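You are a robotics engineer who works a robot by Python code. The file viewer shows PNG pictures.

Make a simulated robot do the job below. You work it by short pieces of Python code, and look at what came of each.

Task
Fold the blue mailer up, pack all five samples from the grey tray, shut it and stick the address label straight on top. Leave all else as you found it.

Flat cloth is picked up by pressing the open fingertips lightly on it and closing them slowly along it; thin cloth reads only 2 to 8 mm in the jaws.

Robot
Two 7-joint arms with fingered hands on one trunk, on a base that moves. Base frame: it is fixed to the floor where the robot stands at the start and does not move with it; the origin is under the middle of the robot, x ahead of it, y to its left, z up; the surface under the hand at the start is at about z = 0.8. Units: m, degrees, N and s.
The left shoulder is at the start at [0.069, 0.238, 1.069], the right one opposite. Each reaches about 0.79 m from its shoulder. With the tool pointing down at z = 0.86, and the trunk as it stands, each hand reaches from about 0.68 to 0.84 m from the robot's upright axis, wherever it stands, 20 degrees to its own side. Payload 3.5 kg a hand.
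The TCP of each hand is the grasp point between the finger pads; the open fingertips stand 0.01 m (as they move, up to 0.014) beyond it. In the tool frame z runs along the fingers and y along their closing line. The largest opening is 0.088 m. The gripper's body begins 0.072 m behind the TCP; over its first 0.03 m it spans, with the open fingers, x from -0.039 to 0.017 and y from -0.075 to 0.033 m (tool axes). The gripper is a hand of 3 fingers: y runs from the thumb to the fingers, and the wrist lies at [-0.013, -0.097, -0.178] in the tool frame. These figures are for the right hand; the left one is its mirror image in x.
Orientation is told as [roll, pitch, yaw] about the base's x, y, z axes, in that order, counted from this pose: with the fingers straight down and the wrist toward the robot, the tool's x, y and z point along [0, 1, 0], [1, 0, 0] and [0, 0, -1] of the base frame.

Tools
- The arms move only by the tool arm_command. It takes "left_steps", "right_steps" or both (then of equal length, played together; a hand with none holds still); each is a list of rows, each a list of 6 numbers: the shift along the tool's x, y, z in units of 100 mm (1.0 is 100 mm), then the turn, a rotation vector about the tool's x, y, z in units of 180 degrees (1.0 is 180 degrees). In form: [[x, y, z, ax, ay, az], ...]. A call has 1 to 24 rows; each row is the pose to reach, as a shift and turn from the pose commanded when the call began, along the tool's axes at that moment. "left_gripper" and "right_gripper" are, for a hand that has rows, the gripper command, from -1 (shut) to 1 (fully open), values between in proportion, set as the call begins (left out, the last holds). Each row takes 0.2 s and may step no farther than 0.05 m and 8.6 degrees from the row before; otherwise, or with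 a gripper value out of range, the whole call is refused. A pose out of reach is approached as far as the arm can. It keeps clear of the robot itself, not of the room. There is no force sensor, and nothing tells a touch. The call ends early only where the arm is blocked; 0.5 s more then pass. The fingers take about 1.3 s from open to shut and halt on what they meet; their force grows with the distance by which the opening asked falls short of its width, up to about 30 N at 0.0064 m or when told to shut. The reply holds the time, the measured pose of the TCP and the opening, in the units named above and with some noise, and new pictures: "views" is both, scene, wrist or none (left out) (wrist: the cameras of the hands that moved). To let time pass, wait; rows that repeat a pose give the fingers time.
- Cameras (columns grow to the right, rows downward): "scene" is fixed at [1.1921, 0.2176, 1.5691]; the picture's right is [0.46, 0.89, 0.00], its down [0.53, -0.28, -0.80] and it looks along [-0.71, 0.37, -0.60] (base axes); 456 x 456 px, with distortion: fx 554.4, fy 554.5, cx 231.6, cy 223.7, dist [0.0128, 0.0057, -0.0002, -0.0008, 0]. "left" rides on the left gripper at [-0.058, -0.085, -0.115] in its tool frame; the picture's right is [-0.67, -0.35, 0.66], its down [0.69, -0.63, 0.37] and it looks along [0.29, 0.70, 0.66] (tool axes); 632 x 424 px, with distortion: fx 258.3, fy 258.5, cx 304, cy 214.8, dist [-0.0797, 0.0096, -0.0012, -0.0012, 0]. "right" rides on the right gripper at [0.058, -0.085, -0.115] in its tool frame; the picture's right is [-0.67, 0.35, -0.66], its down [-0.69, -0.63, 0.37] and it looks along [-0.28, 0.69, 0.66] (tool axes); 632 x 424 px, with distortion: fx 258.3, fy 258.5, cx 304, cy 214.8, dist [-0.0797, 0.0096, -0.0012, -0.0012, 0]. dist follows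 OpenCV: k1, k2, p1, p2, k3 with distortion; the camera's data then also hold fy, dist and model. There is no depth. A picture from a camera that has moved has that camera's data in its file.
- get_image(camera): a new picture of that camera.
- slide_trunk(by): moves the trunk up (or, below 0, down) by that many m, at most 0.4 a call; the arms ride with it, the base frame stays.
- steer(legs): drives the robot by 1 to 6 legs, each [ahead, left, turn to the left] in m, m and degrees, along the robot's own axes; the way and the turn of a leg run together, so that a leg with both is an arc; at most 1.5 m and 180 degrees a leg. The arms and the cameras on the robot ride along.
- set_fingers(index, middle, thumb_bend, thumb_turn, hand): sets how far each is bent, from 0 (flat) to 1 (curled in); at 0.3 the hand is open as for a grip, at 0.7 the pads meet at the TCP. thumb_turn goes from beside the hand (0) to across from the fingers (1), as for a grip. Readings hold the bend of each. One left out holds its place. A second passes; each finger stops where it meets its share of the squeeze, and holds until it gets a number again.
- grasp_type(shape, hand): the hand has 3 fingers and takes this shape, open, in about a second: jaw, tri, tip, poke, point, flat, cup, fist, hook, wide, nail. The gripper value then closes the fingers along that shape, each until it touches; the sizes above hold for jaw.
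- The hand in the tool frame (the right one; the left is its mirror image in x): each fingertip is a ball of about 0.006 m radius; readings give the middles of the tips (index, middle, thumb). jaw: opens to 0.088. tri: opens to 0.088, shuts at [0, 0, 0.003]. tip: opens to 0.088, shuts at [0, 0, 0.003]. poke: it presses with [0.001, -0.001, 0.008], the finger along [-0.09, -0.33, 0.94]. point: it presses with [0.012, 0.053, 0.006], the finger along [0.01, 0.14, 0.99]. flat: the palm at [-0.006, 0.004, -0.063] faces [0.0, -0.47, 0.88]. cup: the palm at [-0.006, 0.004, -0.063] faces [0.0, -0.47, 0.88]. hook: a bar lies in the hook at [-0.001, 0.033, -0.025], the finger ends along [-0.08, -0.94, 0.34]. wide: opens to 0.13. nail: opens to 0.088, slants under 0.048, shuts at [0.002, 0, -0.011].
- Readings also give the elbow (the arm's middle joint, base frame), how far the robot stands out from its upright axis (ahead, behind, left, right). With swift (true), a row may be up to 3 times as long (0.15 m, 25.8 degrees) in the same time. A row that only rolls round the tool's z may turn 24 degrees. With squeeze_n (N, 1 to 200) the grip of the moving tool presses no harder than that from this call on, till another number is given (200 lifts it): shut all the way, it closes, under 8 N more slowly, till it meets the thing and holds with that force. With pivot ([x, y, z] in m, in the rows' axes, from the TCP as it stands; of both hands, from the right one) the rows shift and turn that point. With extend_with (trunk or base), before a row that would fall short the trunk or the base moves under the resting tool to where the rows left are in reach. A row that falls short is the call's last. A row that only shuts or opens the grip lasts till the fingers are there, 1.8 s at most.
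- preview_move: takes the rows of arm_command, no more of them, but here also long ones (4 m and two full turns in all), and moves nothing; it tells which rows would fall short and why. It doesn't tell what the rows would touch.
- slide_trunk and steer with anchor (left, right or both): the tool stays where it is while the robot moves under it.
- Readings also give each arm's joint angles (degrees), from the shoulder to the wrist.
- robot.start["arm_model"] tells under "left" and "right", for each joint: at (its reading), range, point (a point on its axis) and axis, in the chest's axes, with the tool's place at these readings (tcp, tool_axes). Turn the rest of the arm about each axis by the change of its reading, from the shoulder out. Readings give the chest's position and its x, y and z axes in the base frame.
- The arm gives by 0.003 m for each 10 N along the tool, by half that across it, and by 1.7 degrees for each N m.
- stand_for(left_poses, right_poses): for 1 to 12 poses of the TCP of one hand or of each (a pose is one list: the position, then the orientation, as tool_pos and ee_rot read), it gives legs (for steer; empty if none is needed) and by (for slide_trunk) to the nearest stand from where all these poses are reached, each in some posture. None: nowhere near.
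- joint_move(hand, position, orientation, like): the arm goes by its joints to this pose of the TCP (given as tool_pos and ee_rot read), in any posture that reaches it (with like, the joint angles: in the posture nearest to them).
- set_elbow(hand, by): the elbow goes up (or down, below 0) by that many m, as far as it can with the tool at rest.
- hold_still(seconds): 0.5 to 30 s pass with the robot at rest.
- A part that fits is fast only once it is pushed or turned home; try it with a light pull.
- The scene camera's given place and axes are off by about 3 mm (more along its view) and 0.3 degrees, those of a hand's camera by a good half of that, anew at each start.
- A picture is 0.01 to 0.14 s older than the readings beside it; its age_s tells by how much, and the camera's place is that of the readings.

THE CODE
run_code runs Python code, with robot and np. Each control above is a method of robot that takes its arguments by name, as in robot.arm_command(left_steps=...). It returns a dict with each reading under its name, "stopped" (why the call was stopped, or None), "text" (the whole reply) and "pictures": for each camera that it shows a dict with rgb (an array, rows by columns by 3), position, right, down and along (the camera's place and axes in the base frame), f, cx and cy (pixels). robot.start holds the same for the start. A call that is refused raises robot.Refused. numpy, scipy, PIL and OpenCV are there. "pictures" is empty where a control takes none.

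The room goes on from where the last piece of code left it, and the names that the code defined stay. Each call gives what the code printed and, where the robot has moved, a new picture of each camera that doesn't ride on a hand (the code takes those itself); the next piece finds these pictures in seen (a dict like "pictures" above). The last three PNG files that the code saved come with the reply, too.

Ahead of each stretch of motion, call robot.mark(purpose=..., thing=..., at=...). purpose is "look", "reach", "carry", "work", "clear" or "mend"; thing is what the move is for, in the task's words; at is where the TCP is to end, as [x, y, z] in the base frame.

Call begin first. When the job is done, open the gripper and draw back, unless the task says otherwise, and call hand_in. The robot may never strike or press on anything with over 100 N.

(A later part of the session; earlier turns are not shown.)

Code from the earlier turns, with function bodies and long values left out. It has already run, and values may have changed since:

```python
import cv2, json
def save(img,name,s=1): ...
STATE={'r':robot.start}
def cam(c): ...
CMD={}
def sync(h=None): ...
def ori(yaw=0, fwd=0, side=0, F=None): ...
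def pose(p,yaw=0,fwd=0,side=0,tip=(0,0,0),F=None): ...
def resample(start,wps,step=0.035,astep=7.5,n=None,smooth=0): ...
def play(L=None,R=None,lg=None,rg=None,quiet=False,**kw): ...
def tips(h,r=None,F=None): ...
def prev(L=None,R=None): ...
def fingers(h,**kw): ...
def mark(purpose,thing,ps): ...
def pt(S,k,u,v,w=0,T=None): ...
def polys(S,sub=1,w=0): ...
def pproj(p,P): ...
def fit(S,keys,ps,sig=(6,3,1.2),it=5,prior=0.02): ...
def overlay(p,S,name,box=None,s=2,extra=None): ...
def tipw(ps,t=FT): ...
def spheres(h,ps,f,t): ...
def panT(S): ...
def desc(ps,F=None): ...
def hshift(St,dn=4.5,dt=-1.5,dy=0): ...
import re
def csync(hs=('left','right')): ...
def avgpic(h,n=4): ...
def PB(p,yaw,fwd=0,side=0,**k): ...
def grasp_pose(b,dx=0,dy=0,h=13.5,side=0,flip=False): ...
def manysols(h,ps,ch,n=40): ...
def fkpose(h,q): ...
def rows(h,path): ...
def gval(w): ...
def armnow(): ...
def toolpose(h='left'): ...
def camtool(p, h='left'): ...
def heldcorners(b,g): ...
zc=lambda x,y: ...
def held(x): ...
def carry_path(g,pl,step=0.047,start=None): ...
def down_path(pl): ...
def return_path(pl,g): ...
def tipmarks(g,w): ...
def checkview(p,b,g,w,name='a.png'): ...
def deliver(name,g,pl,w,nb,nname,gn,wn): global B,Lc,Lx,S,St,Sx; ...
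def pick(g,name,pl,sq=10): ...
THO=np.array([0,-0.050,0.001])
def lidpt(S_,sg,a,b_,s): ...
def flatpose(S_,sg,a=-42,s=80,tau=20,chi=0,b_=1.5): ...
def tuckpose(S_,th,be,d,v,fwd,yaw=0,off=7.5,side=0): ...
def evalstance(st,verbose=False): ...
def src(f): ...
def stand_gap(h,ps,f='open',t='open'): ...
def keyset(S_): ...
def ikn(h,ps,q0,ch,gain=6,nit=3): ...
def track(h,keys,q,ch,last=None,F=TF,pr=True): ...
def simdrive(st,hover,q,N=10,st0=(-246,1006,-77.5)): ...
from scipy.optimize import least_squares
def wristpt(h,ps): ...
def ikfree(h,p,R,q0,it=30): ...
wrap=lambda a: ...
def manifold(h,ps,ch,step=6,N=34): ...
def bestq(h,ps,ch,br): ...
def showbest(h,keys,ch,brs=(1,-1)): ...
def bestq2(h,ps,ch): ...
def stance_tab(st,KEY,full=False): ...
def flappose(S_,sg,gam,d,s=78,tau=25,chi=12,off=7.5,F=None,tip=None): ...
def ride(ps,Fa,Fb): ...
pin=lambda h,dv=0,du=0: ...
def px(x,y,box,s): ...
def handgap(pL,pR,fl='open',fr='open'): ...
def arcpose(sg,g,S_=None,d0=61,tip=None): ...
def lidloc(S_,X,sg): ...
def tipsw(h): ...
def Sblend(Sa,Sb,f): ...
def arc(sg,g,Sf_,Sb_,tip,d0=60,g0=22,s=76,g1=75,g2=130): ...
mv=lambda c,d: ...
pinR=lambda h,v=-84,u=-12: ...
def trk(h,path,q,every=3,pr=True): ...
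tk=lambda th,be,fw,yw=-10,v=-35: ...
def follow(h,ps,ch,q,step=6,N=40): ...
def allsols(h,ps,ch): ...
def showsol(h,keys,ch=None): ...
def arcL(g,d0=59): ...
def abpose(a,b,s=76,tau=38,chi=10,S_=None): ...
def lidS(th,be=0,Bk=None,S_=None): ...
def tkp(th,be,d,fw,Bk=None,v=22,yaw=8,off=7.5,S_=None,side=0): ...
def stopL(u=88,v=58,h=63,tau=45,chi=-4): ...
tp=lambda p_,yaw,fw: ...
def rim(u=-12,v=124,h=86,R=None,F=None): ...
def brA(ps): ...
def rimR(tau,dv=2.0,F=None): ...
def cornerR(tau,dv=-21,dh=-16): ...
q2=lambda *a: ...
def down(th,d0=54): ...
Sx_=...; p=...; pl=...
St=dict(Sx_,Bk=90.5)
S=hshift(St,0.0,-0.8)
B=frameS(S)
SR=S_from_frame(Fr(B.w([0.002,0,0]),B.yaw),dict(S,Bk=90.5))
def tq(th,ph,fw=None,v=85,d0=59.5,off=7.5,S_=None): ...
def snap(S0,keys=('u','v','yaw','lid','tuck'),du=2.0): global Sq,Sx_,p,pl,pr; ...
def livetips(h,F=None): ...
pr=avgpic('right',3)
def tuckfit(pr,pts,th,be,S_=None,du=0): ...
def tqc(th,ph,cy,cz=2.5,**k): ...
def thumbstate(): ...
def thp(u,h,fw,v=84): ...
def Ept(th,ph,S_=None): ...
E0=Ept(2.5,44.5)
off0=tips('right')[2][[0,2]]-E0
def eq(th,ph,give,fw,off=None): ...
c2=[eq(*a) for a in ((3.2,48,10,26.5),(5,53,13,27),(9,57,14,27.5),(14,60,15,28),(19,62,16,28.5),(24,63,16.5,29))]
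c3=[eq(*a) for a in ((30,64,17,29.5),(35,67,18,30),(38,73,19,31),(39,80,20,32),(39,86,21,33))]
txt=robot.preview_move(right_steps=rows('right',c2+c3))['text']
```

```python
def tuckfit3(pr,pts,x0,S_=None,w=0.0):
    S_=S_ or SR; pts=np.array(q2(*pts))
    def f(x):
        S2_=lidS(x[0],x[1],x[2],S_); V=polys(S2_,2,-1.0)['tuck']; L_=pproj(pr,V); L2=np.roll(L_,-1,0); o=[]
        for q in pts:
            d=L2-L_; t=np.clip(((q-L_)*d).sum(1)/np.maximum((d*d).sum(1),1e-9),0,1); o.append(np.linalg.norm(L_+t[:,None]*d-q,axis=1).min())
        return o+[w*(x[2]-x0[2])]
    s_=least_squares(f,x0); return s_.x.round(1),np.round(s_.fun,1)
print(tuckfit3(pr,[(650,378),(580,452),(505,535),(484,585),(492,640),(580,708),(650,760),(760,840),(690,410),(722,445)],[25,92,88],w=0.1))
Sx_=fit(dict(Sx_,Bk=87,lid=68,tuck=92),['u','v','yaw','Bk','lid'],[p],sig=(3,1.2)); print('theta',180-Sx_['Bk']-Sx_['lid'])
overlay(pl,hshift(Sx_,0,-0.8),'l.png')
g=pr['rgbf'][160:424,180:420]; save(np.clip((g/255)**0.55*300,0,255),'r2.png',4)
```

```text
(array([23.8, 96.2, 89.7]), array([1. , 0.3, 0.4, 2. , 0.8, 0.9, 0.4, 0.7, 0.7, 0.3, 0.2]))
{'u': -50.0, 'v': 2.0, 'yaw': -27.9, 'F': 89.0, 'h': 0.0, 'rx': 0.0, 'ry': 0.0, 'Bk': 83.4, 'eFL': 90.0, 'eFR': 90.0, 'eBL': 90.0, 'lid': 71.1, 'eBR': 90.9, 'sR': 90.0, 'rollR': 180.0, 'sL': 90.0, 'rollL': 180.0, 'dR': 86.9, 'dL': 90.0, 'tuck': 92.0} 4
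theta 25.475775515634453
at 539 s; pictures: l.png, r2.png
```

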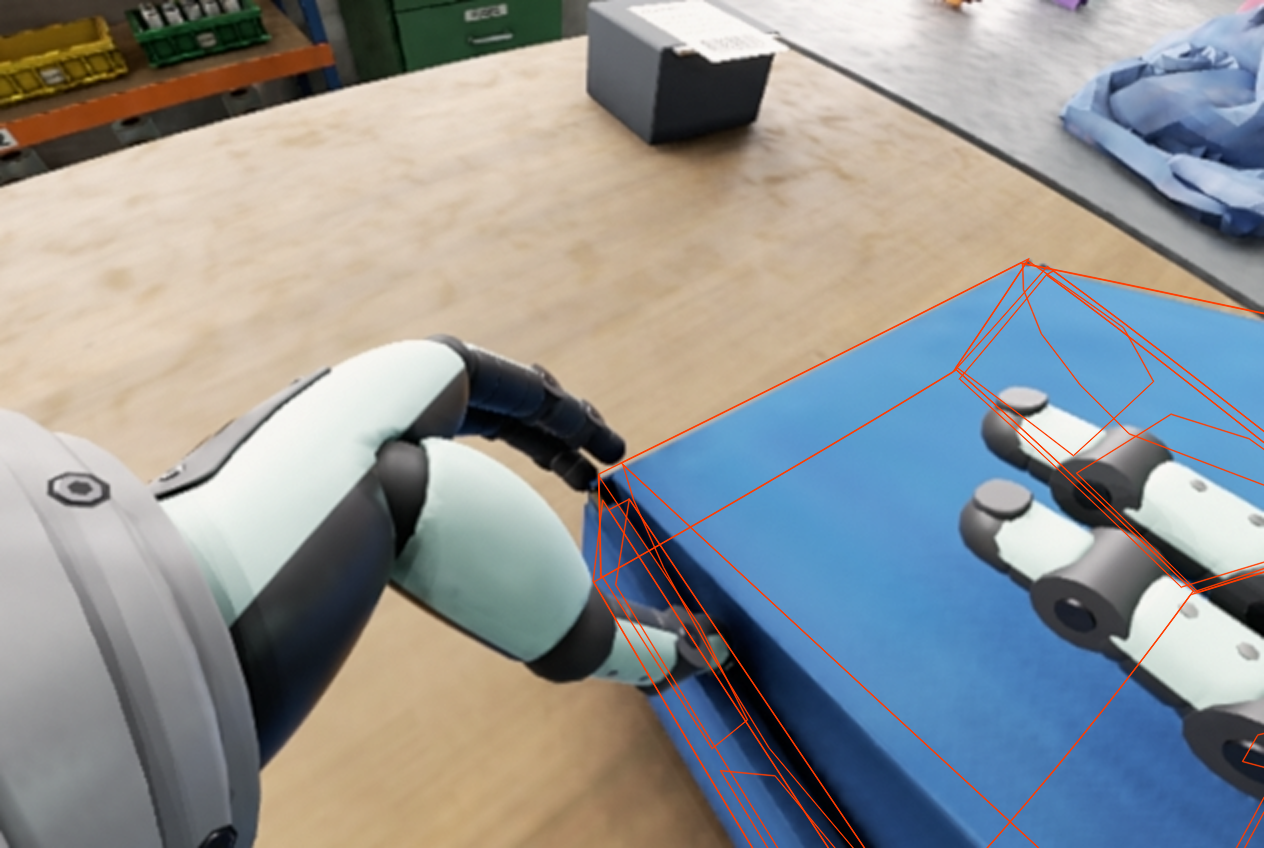

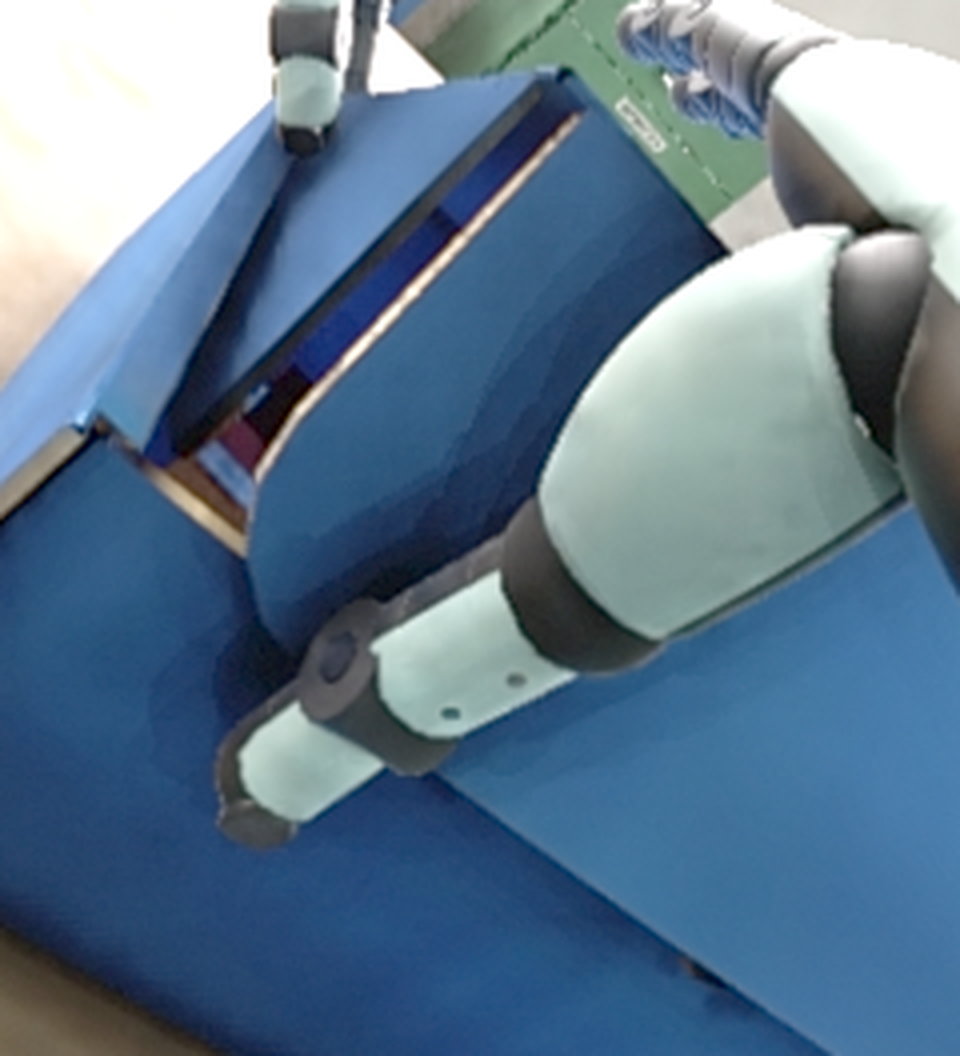

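```python
pr=avgpic('right',4); psn=avgpic('scene',4); pl=avgpic('left',3)
print(S); print(SR); print(THO)
thumbstate()
overlay(pr,lidS(24.5,96,86,SR),'a.png',s=2)
overlay(psn,None,'b.png',s=2)
overlay(pl,None,'c.png',s=2)
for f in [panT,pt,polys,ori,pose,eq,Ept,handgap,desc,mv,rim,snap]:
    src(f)
```

```text
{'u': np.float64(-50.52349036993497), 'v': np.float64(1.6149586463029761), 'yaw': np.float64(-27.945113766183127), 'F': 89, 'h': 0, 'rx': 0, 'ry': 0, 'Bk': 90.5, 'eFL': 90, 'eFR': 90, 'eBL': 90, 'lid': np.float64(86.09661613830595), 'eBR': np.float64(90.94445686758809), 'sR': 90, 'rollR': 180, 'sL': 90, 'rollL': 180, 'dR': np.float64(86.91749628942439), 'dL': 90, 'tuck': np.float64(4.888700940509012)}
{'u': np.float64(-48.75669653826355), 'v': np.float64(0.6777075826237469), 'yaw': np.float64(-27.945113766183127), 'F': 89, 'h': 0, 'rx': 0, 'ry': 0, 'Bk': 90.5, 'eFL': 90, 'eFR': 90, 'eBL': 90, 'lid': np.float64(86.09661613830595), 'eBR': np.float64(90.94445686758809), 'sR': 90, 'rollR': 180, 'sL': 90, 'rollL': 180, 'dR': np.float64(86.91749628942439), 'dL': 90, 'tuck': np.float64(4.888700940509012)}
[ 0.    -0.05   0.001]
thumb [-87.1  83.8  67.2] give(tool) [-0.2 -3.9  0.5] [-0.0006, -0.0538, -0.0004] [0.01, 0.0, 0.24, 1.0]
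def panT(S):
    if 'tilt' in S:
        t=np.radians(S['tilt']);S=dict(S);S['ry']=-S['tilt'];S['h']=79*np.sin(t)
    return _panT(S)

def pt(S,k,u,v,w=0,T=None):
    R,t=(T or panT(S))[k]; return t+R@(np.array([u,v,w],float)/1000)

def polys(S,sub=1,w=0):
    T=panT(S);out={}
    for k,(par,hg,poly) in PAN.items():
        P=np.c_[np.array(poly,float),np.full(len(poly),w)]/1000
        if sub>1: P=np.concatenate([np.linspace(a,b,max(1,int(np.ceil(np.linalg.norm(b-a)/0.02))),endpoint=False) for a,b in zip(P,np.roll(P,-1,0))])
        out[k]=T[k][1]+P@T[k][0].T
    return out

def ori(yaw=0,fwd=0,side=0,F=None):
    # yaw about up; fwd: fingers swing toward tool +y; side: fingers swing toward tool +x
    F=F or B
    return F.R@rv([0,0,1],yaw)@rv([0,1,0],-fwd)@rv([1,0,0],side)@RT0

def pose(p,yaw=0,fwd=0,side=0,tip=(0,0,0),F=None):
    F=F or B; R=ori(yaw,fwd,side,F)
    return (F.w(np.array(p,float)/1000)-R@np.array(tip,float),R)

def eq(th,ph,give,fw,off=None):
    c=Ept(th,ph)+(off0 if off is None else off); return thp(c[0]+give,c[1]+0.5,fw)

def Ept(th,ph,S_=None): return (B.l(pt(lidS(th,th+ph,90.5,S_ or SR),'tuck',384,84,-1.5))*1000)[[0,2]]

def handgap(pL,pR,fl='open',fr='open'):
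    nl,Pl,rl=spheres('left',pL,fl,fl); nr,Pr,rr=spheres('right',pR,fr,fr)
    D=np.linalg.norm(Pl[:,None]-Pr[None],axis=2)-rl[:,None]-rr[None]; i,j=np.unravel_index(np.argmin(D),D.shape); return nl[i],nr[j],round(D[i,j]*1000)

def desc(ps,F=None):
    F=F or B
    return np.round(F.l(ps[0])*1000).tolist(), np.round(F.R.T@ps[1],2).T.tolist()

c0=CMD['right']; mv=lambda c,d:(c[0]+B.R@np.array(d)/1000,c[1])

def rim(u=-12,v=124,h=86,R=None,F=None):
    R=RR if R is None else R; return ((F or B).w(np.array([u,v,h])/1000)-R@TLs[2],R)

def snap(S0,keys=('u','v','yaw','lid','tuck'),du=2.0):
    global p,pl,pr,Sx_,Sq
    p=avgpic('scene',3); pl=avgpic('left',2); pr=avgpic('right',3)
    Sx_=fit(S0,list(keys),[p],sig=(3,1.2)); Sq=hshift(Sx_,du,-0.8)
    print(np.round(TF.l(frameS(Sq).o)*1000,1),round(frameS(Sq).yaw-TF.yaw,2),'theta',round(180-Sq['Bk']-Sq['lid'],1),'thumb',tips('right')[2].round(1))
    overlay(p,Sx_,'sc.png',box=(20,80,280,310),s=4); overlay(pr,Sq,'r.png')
at 539 s; pictures: a.png, b.png, c.png
```

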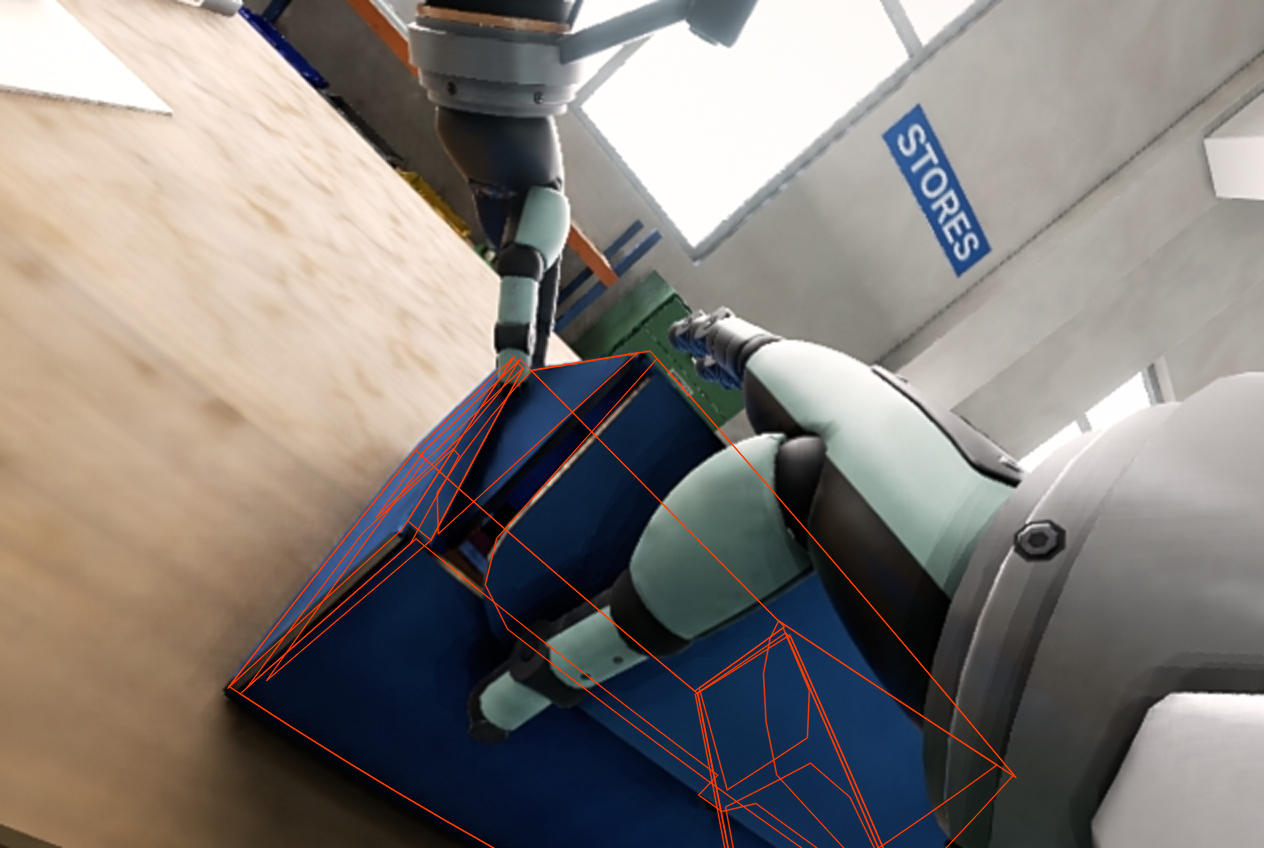

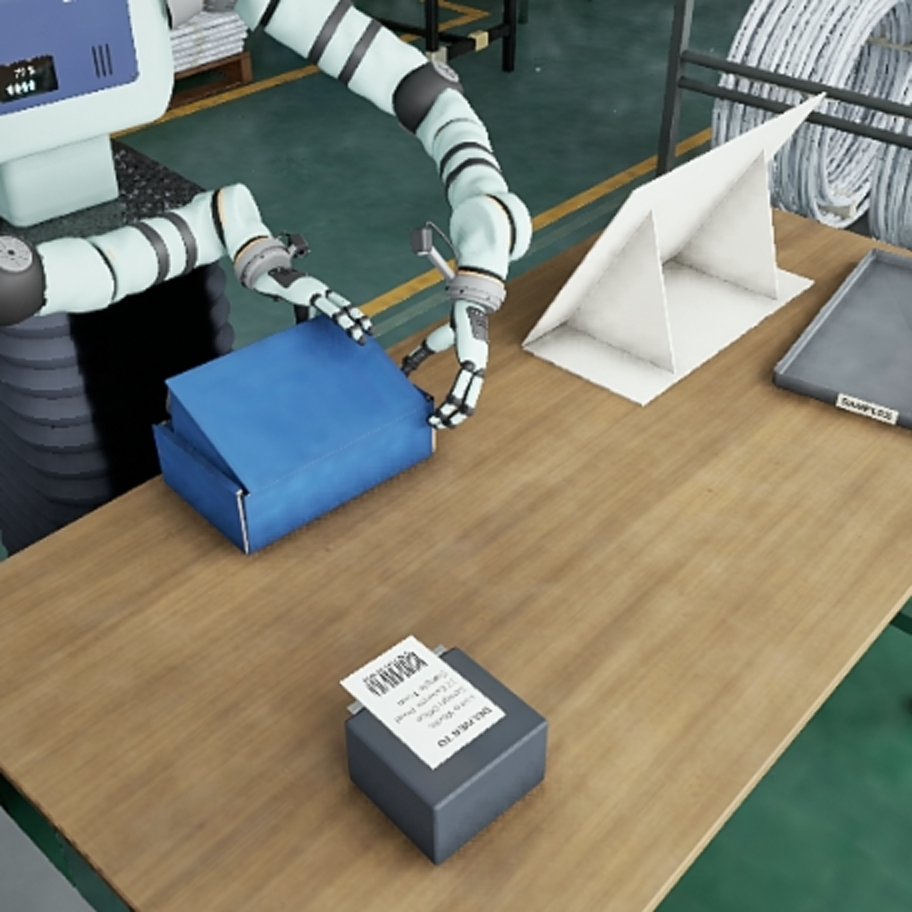

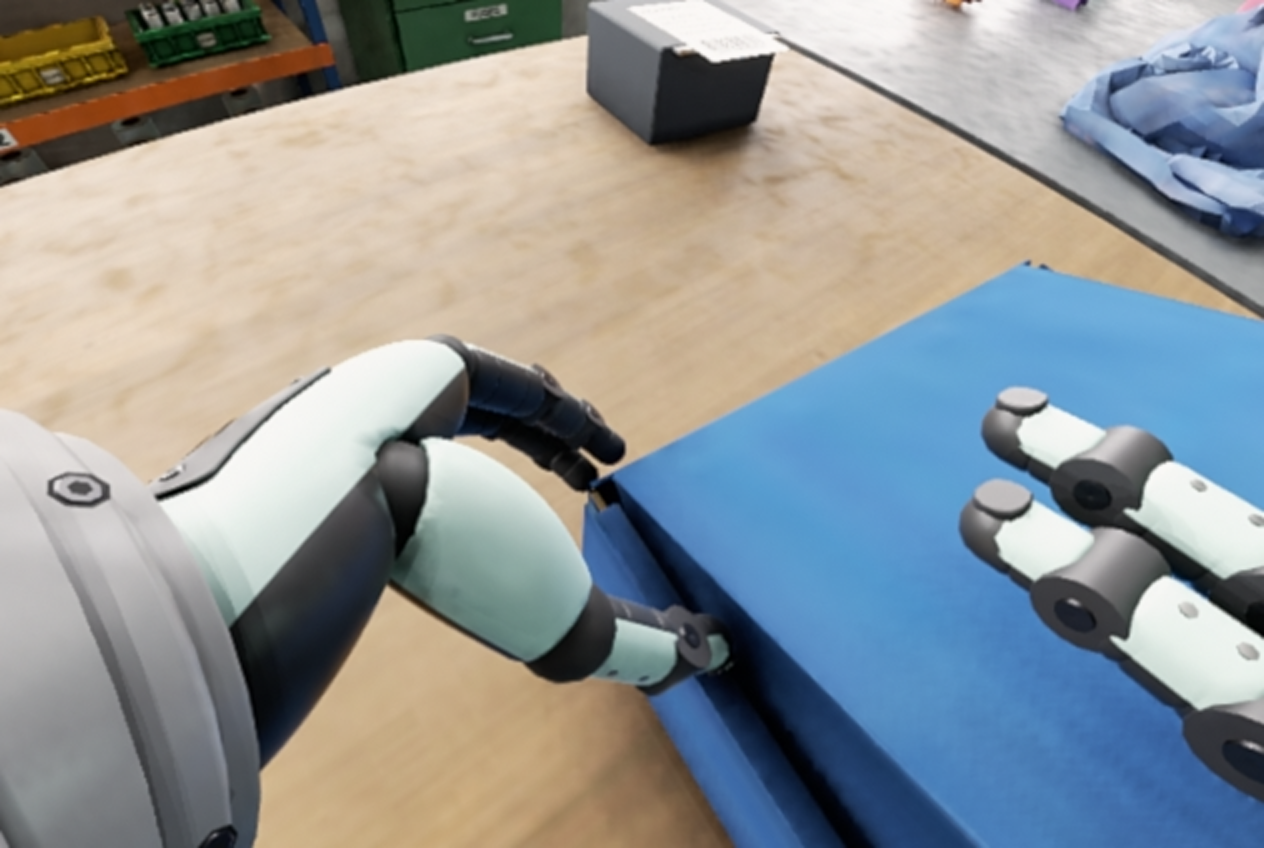

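```python
wp=[thp(-85,84,29),thp(-85,97,29),thp(-79,98,29),thp(-72.5,94.5,29)]
path=resample(CMD['right'],wp,step=0.008)
print(len(path)); prev(R=path)
print(handgap(CMD['left'],path[-1]))
mark('work','tuck flap of the blue mailer',path[-1])
r=play(R=path,quiet=True)
thumbstate(); print(tips('right').round(1), r['stopped'])
pr=avgpic('right',4); psn=avgpic('scene',3); pl=avgpic('left',2)
overlay(pr,lidS(34,106,87,SR),'a.png',s=2); overlay(pr,None,'b.png',s=2); overlay(psn,lidS(34,106,87,St),'c.png',box=(20,80,280,310),s=4)
```

```text
6
every row is in reach
right fingertips at the last pose, as now bent (base frame): [[0.243, 0.602, 0.976], [0.257, 0.585, 0.975], [0.141, 0.564, 0.893]]
('th', 'idxtip', 61)
thumb [-77.5  84.1  92.2] give(tool) [ 0.1 -5.5 -0.4] [0.0002, -0.0531, -0.0007] [0.01, 0.0, 0.26, 1.0]
[[ 30.2  93.9 175.1]
 [ 38.8  74.3 175.2]
 [-77.5  84.1  92.2]] None
at 541 s; pictures: scene, a.png, b.png, c.png
```

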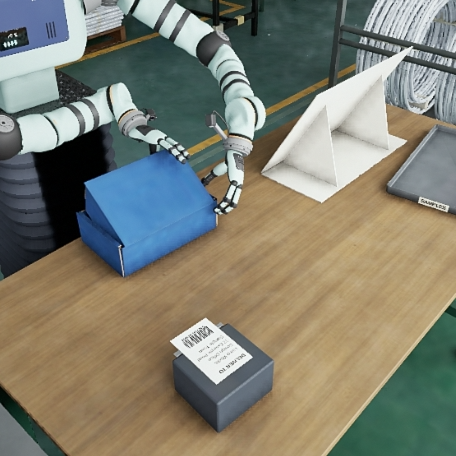

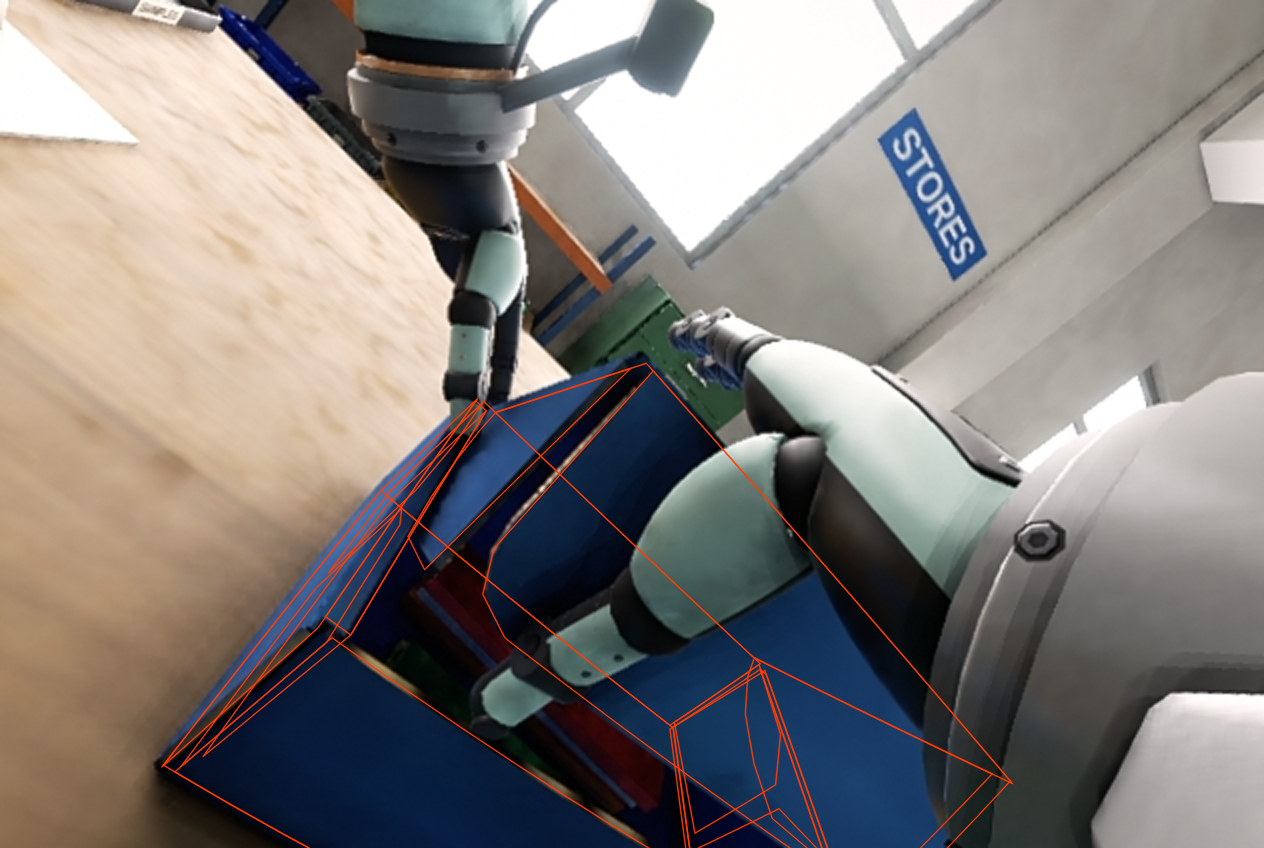

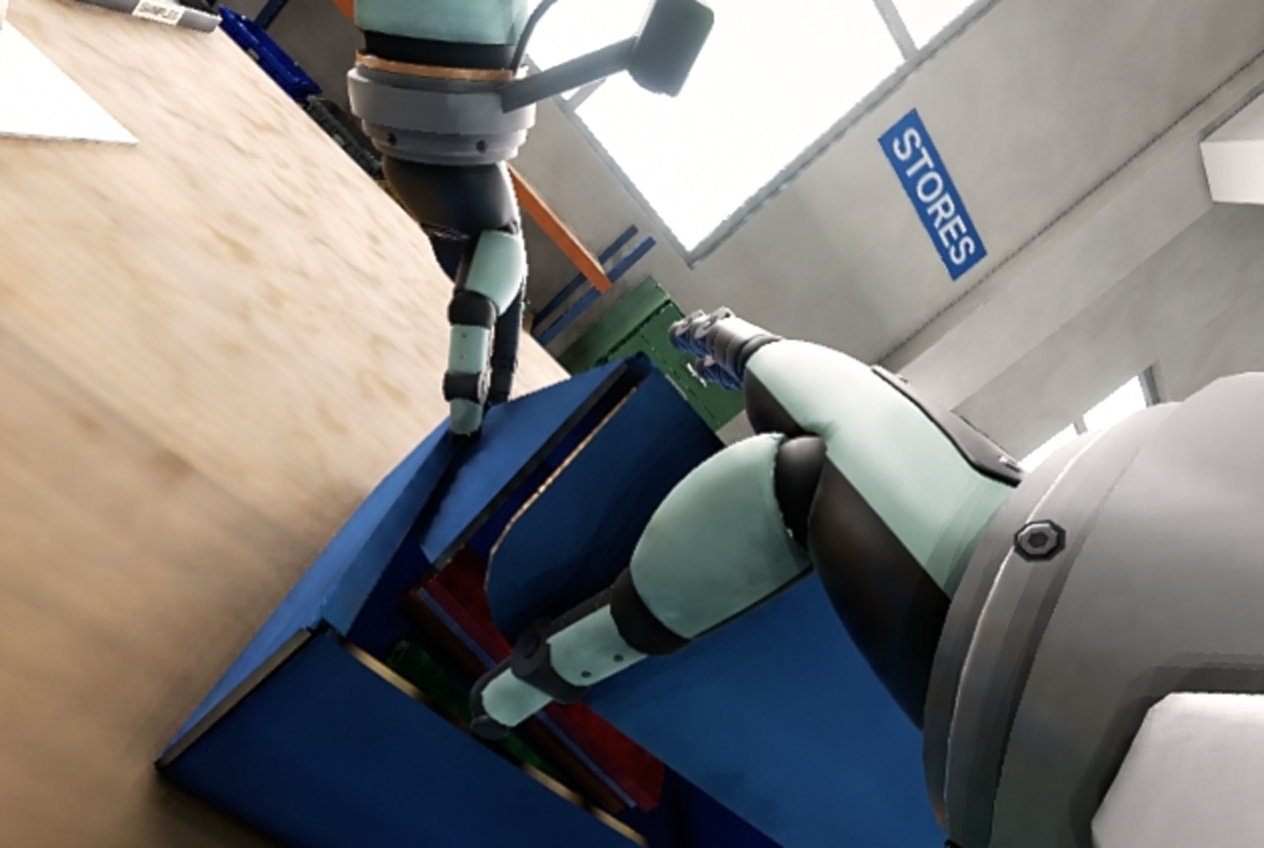

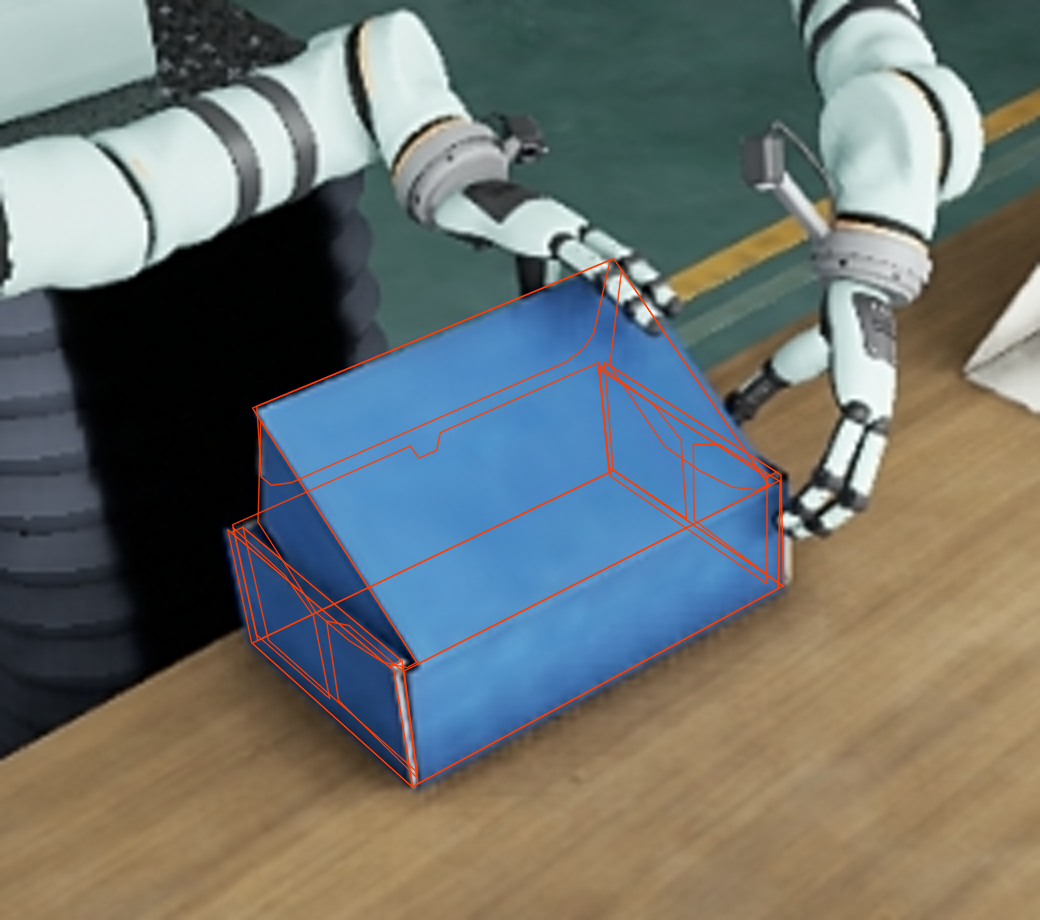

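```python
pts=[(638,386),(575,455),(508,526),(492,556),(486,592),(590,706),(680,774),(770,843),(652,372),(718,443)]
x,res=tuckfit3(pr,pts,[34,106,87],w=0.05); print(x,res)
for xx in ([34,106,87],x):
    S2=lidS(xx[0],xx[1],xx[2],SR)
    print([ (B.l(pt(S2,'tuck',312+d,84,-1.5))*1000).round(1) for d in (0,72)], (B.l(pt(S2,'lid',156,84,0))*1000).round(1))
overlay(pr,lidS(x[0],x[1],x[2],SR),'a.png',box=(60,150,460,424),s=3)
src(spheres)
```

```text
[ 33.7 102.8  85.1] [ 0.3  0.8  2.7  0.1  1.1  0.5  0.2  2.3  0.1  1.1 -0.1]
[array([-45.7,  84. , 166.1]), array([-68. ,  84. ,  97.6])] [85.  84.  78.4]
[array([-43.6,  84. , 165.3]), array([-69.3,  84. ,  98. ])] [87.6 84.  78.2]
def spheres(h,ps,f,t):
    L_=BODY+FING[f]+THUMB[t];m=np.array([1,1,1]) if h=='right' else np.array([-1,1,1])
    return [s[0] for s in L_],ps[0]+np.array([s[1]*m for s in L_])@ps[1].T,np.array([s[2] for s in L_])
at 541 s; pictures: a.png
```

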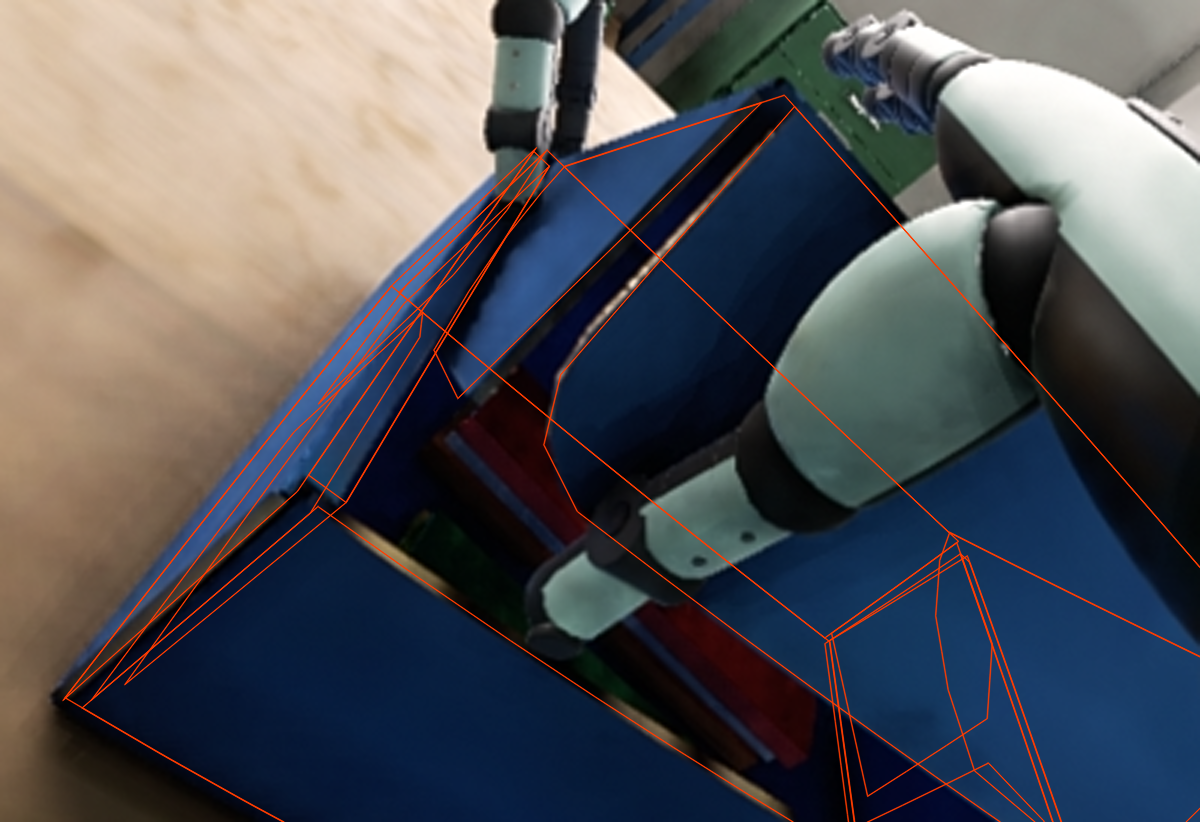

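```python
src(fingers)
mark('work','lid of the blue mailer',CMD['right'])
r=robot.set_fingers(index=0.64,middle=0.64,thumb_bend=0.325,hand='right'); STATE['r']=r
thumbstate(); print(tips('right').round(1), r['stopped'])
pr=avgpic('right',4); psn=avgpic('scene',3); pl=avgpic('left',2)
overlay(pr,lidS(19,101,86,SR),'a.png',s=2); overlay(pr,None,'b.png',s=2); overlay(psn,lidS(19,101,86,St),'c.png',box=(20,80,280,310),s=4)
```

```text
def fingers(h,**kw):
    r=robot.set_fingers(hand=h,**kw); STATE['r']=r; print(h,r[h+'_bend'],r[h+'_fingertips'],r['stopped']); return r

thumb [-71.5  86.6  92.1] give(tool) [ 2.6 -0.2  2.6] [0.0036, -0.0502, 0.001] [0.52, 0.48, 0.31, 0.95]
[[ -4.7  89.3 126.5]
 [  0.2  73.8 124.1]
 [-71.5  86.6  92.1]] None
at 543 s; pictures: scene, a.png, b.png, c.png
```

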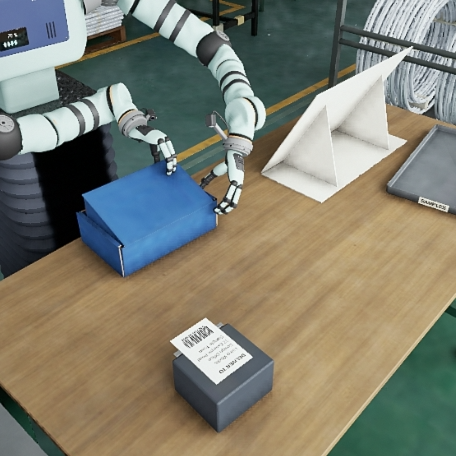

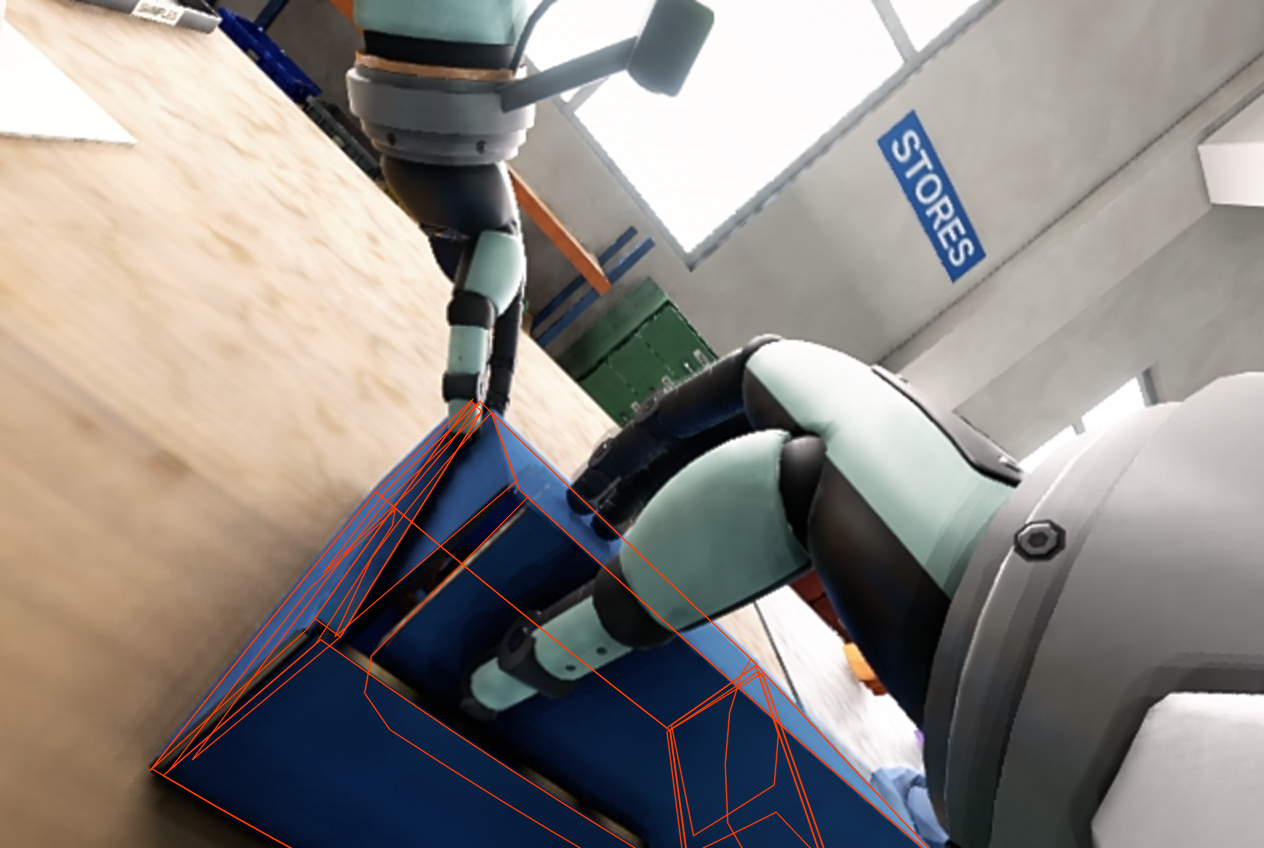

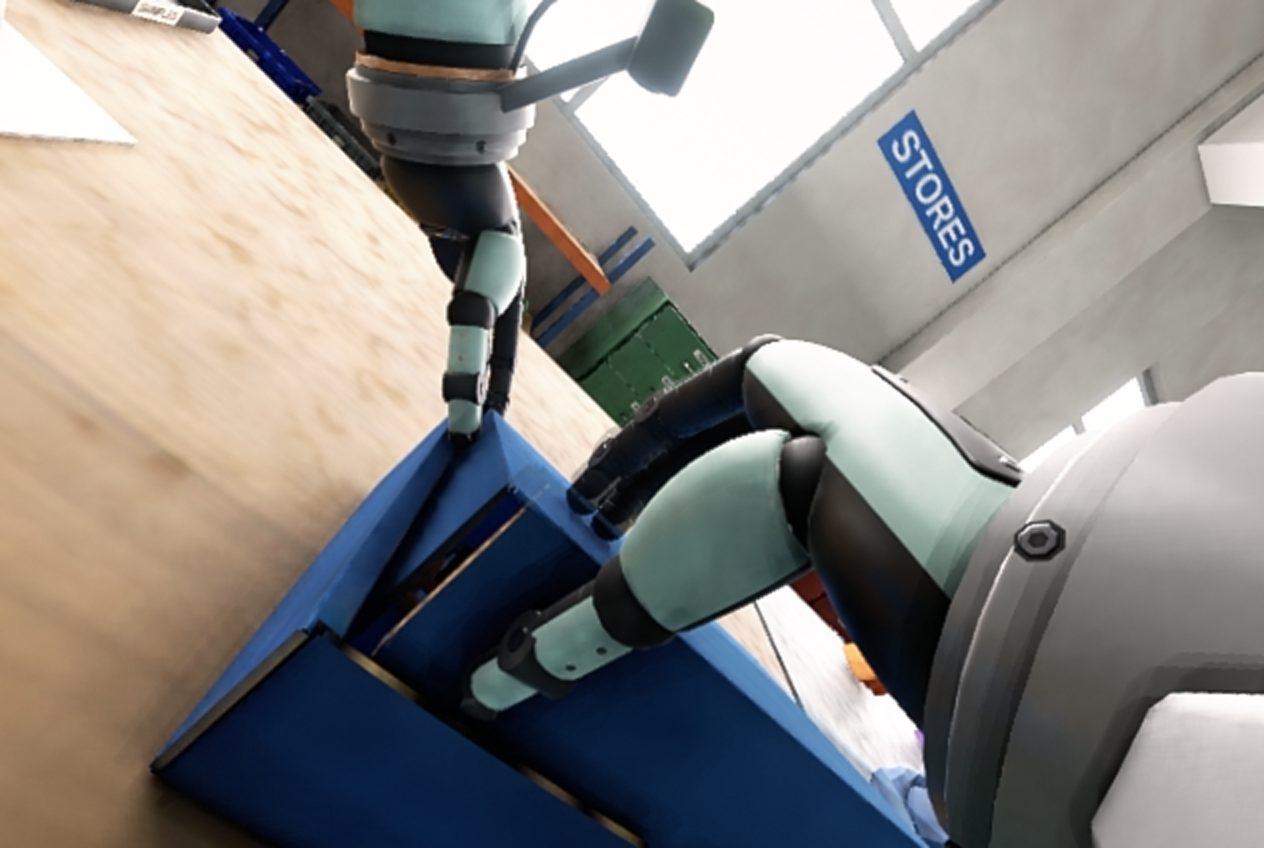

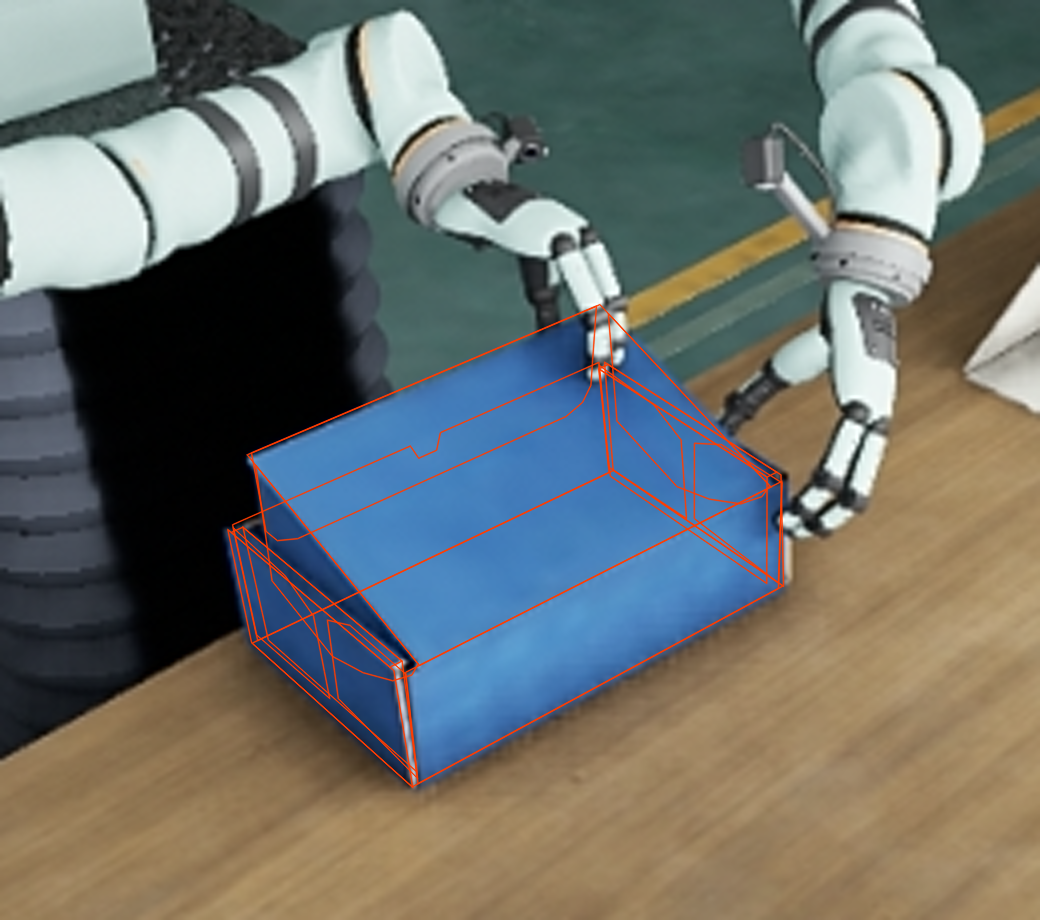

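```python
g=robot.get_image(camera='left'); print(g.keys()); print(g['text'][:900])
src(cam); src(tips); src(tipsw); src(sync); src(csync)
overlay(pl,lidS(19,101,86,S),'a.png',s=2)
```

```text
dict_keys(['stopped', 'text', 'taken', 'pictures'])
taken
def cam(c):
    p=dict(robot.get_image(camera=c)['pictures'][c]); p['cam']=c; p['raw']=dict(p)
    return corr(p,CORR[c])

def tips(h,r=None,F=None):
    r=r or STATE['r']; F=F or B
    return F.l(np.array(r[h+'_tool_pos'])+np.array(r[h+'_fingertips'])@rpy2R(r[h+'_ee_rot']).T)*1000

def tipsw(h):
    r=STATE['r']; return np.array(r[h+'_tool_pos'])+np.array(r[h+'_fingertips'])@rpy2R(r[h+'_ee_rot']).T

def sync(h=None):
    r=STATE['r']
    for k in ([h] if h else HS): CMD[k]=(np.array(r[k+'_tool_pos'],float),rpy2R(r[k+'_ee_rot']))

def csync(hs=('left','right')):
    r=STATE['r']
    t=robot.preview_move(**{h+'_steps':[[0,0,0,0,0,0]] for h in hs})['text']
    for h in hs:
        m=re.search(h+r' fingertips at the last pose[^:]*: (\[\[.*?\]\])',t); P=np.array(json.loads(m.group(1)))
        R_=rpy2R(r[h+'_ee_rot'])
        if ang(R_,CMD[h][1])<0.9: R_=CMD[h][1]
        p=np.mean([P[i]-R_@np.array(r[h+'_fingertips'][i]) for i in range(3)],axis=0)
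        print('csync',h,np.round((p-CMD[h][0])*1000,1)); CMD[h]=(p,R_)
at 543 s; pictures: a.png
```

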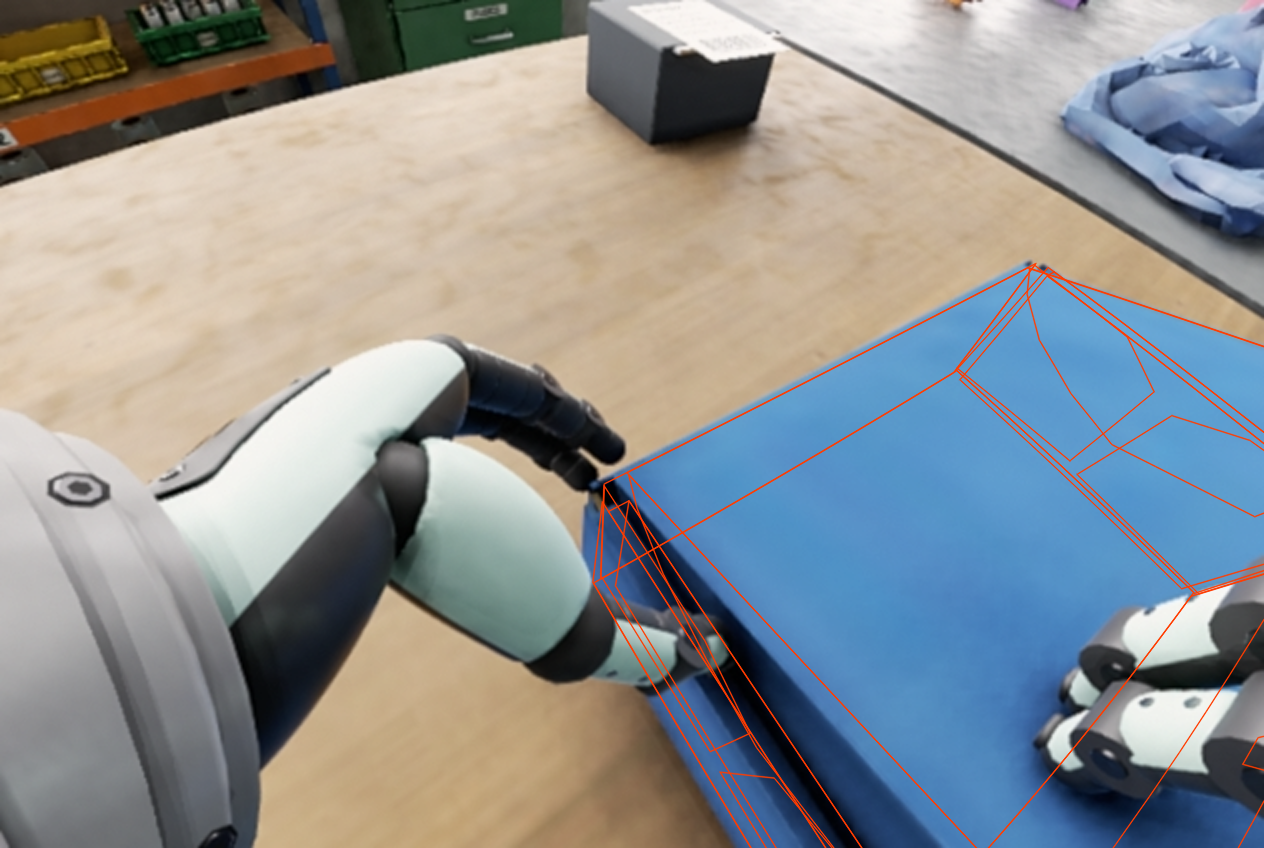

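```python
def nowtips(h):
    t=robot.preview_move(**{h+'_steps':[[0,0,0,0,0,0]]})['text']
    m=re.search(h+r' fingertips at the last pose[^:]*: (\[\[.*?\]\])',t); return np.array(json.loads(m.group(1)))
Pn=nowtips('right'); print((B.l(Pn)*1000).round(1)); print(((Pn-CMD['right'][0])@CMD['right'][1]*1000).round(1))
print((B.l(nowtips('left'))*1000).round(1))
print(desc(CMD['right']))
```

```text
[[-19.6  88.6 122. ]
 [-17.9  75.7 121. ]
 [-72.7  87.4  92. ]]
[[  4.6   9.6   2.6]
 [ -8.3  10.6   4.3]
 [  3.4 -51.4   3.1]]
[[100.2 110.3  57. ]
 [ 99.6 119.7  48. ]
 [ 31.5 124.6  74. ]]
([-29.0, 84.0, 120.0], [[0.0, 1.0, -0.0], [0.87, -0.0, 0.48], [0.48, -0.0, -0.87]])
at 543 s; pictures: scene
```

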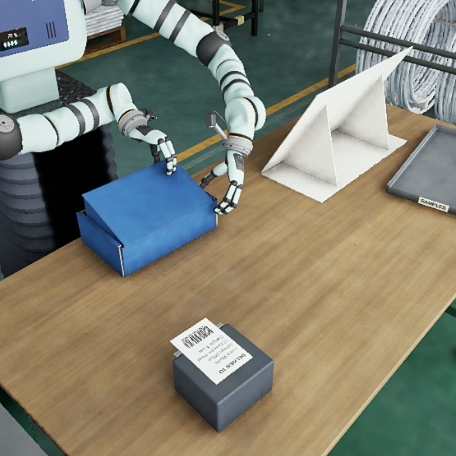

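```python
c0=CMD['right']
wp=[mv(c0,(-14,-1,0)),mv(c0,(-23,-3,-4)),mv(c0,(-25,-4,-12)),mv(c0,(-25,-4,-22))]
path=resample(c0,wp,step=0.009)
print(len(path)); prev(R=path)
mark('work','lid of the blue mailer',mv(c0,(-25,-4,-37)))
r=play(R=path,quiet=True)
print(tips('right').round(1), r['stopped'], r['right_bend'], ((np.array(r['right_tool_pos'])-CMD['right'][0])@B.R*1000).round(1))
pr=avgpic('right',4); psn=avgpic('scene',3); pl=avgpic('left',2)
overlay(pr,lidS(6,95,88,SR),'a.png',s=2); overlay(pr,None,'b.png',s=2); overlay(psn,lidS(6,95,88,St),'c.png',box=(20,80,280,310),s=4)
```

```text
5
every row is in reach
right fingertips at the last pose, as now bent (base frame): [[0.172, 0.572, 0.9], [0.177, 0.56, 0.899], [0.121, 0.557, 0.87]]
[[-43.7  83.2  99. ]
 [-45.2  68.6  98.2]
 [-90.3  83.   71.3]] None [0.69, 0.69, 0.35, 0.96] [ 1.  -0.6 -2.2]
at 544 s; pictures: scene, a.png, b.png, c.png
```

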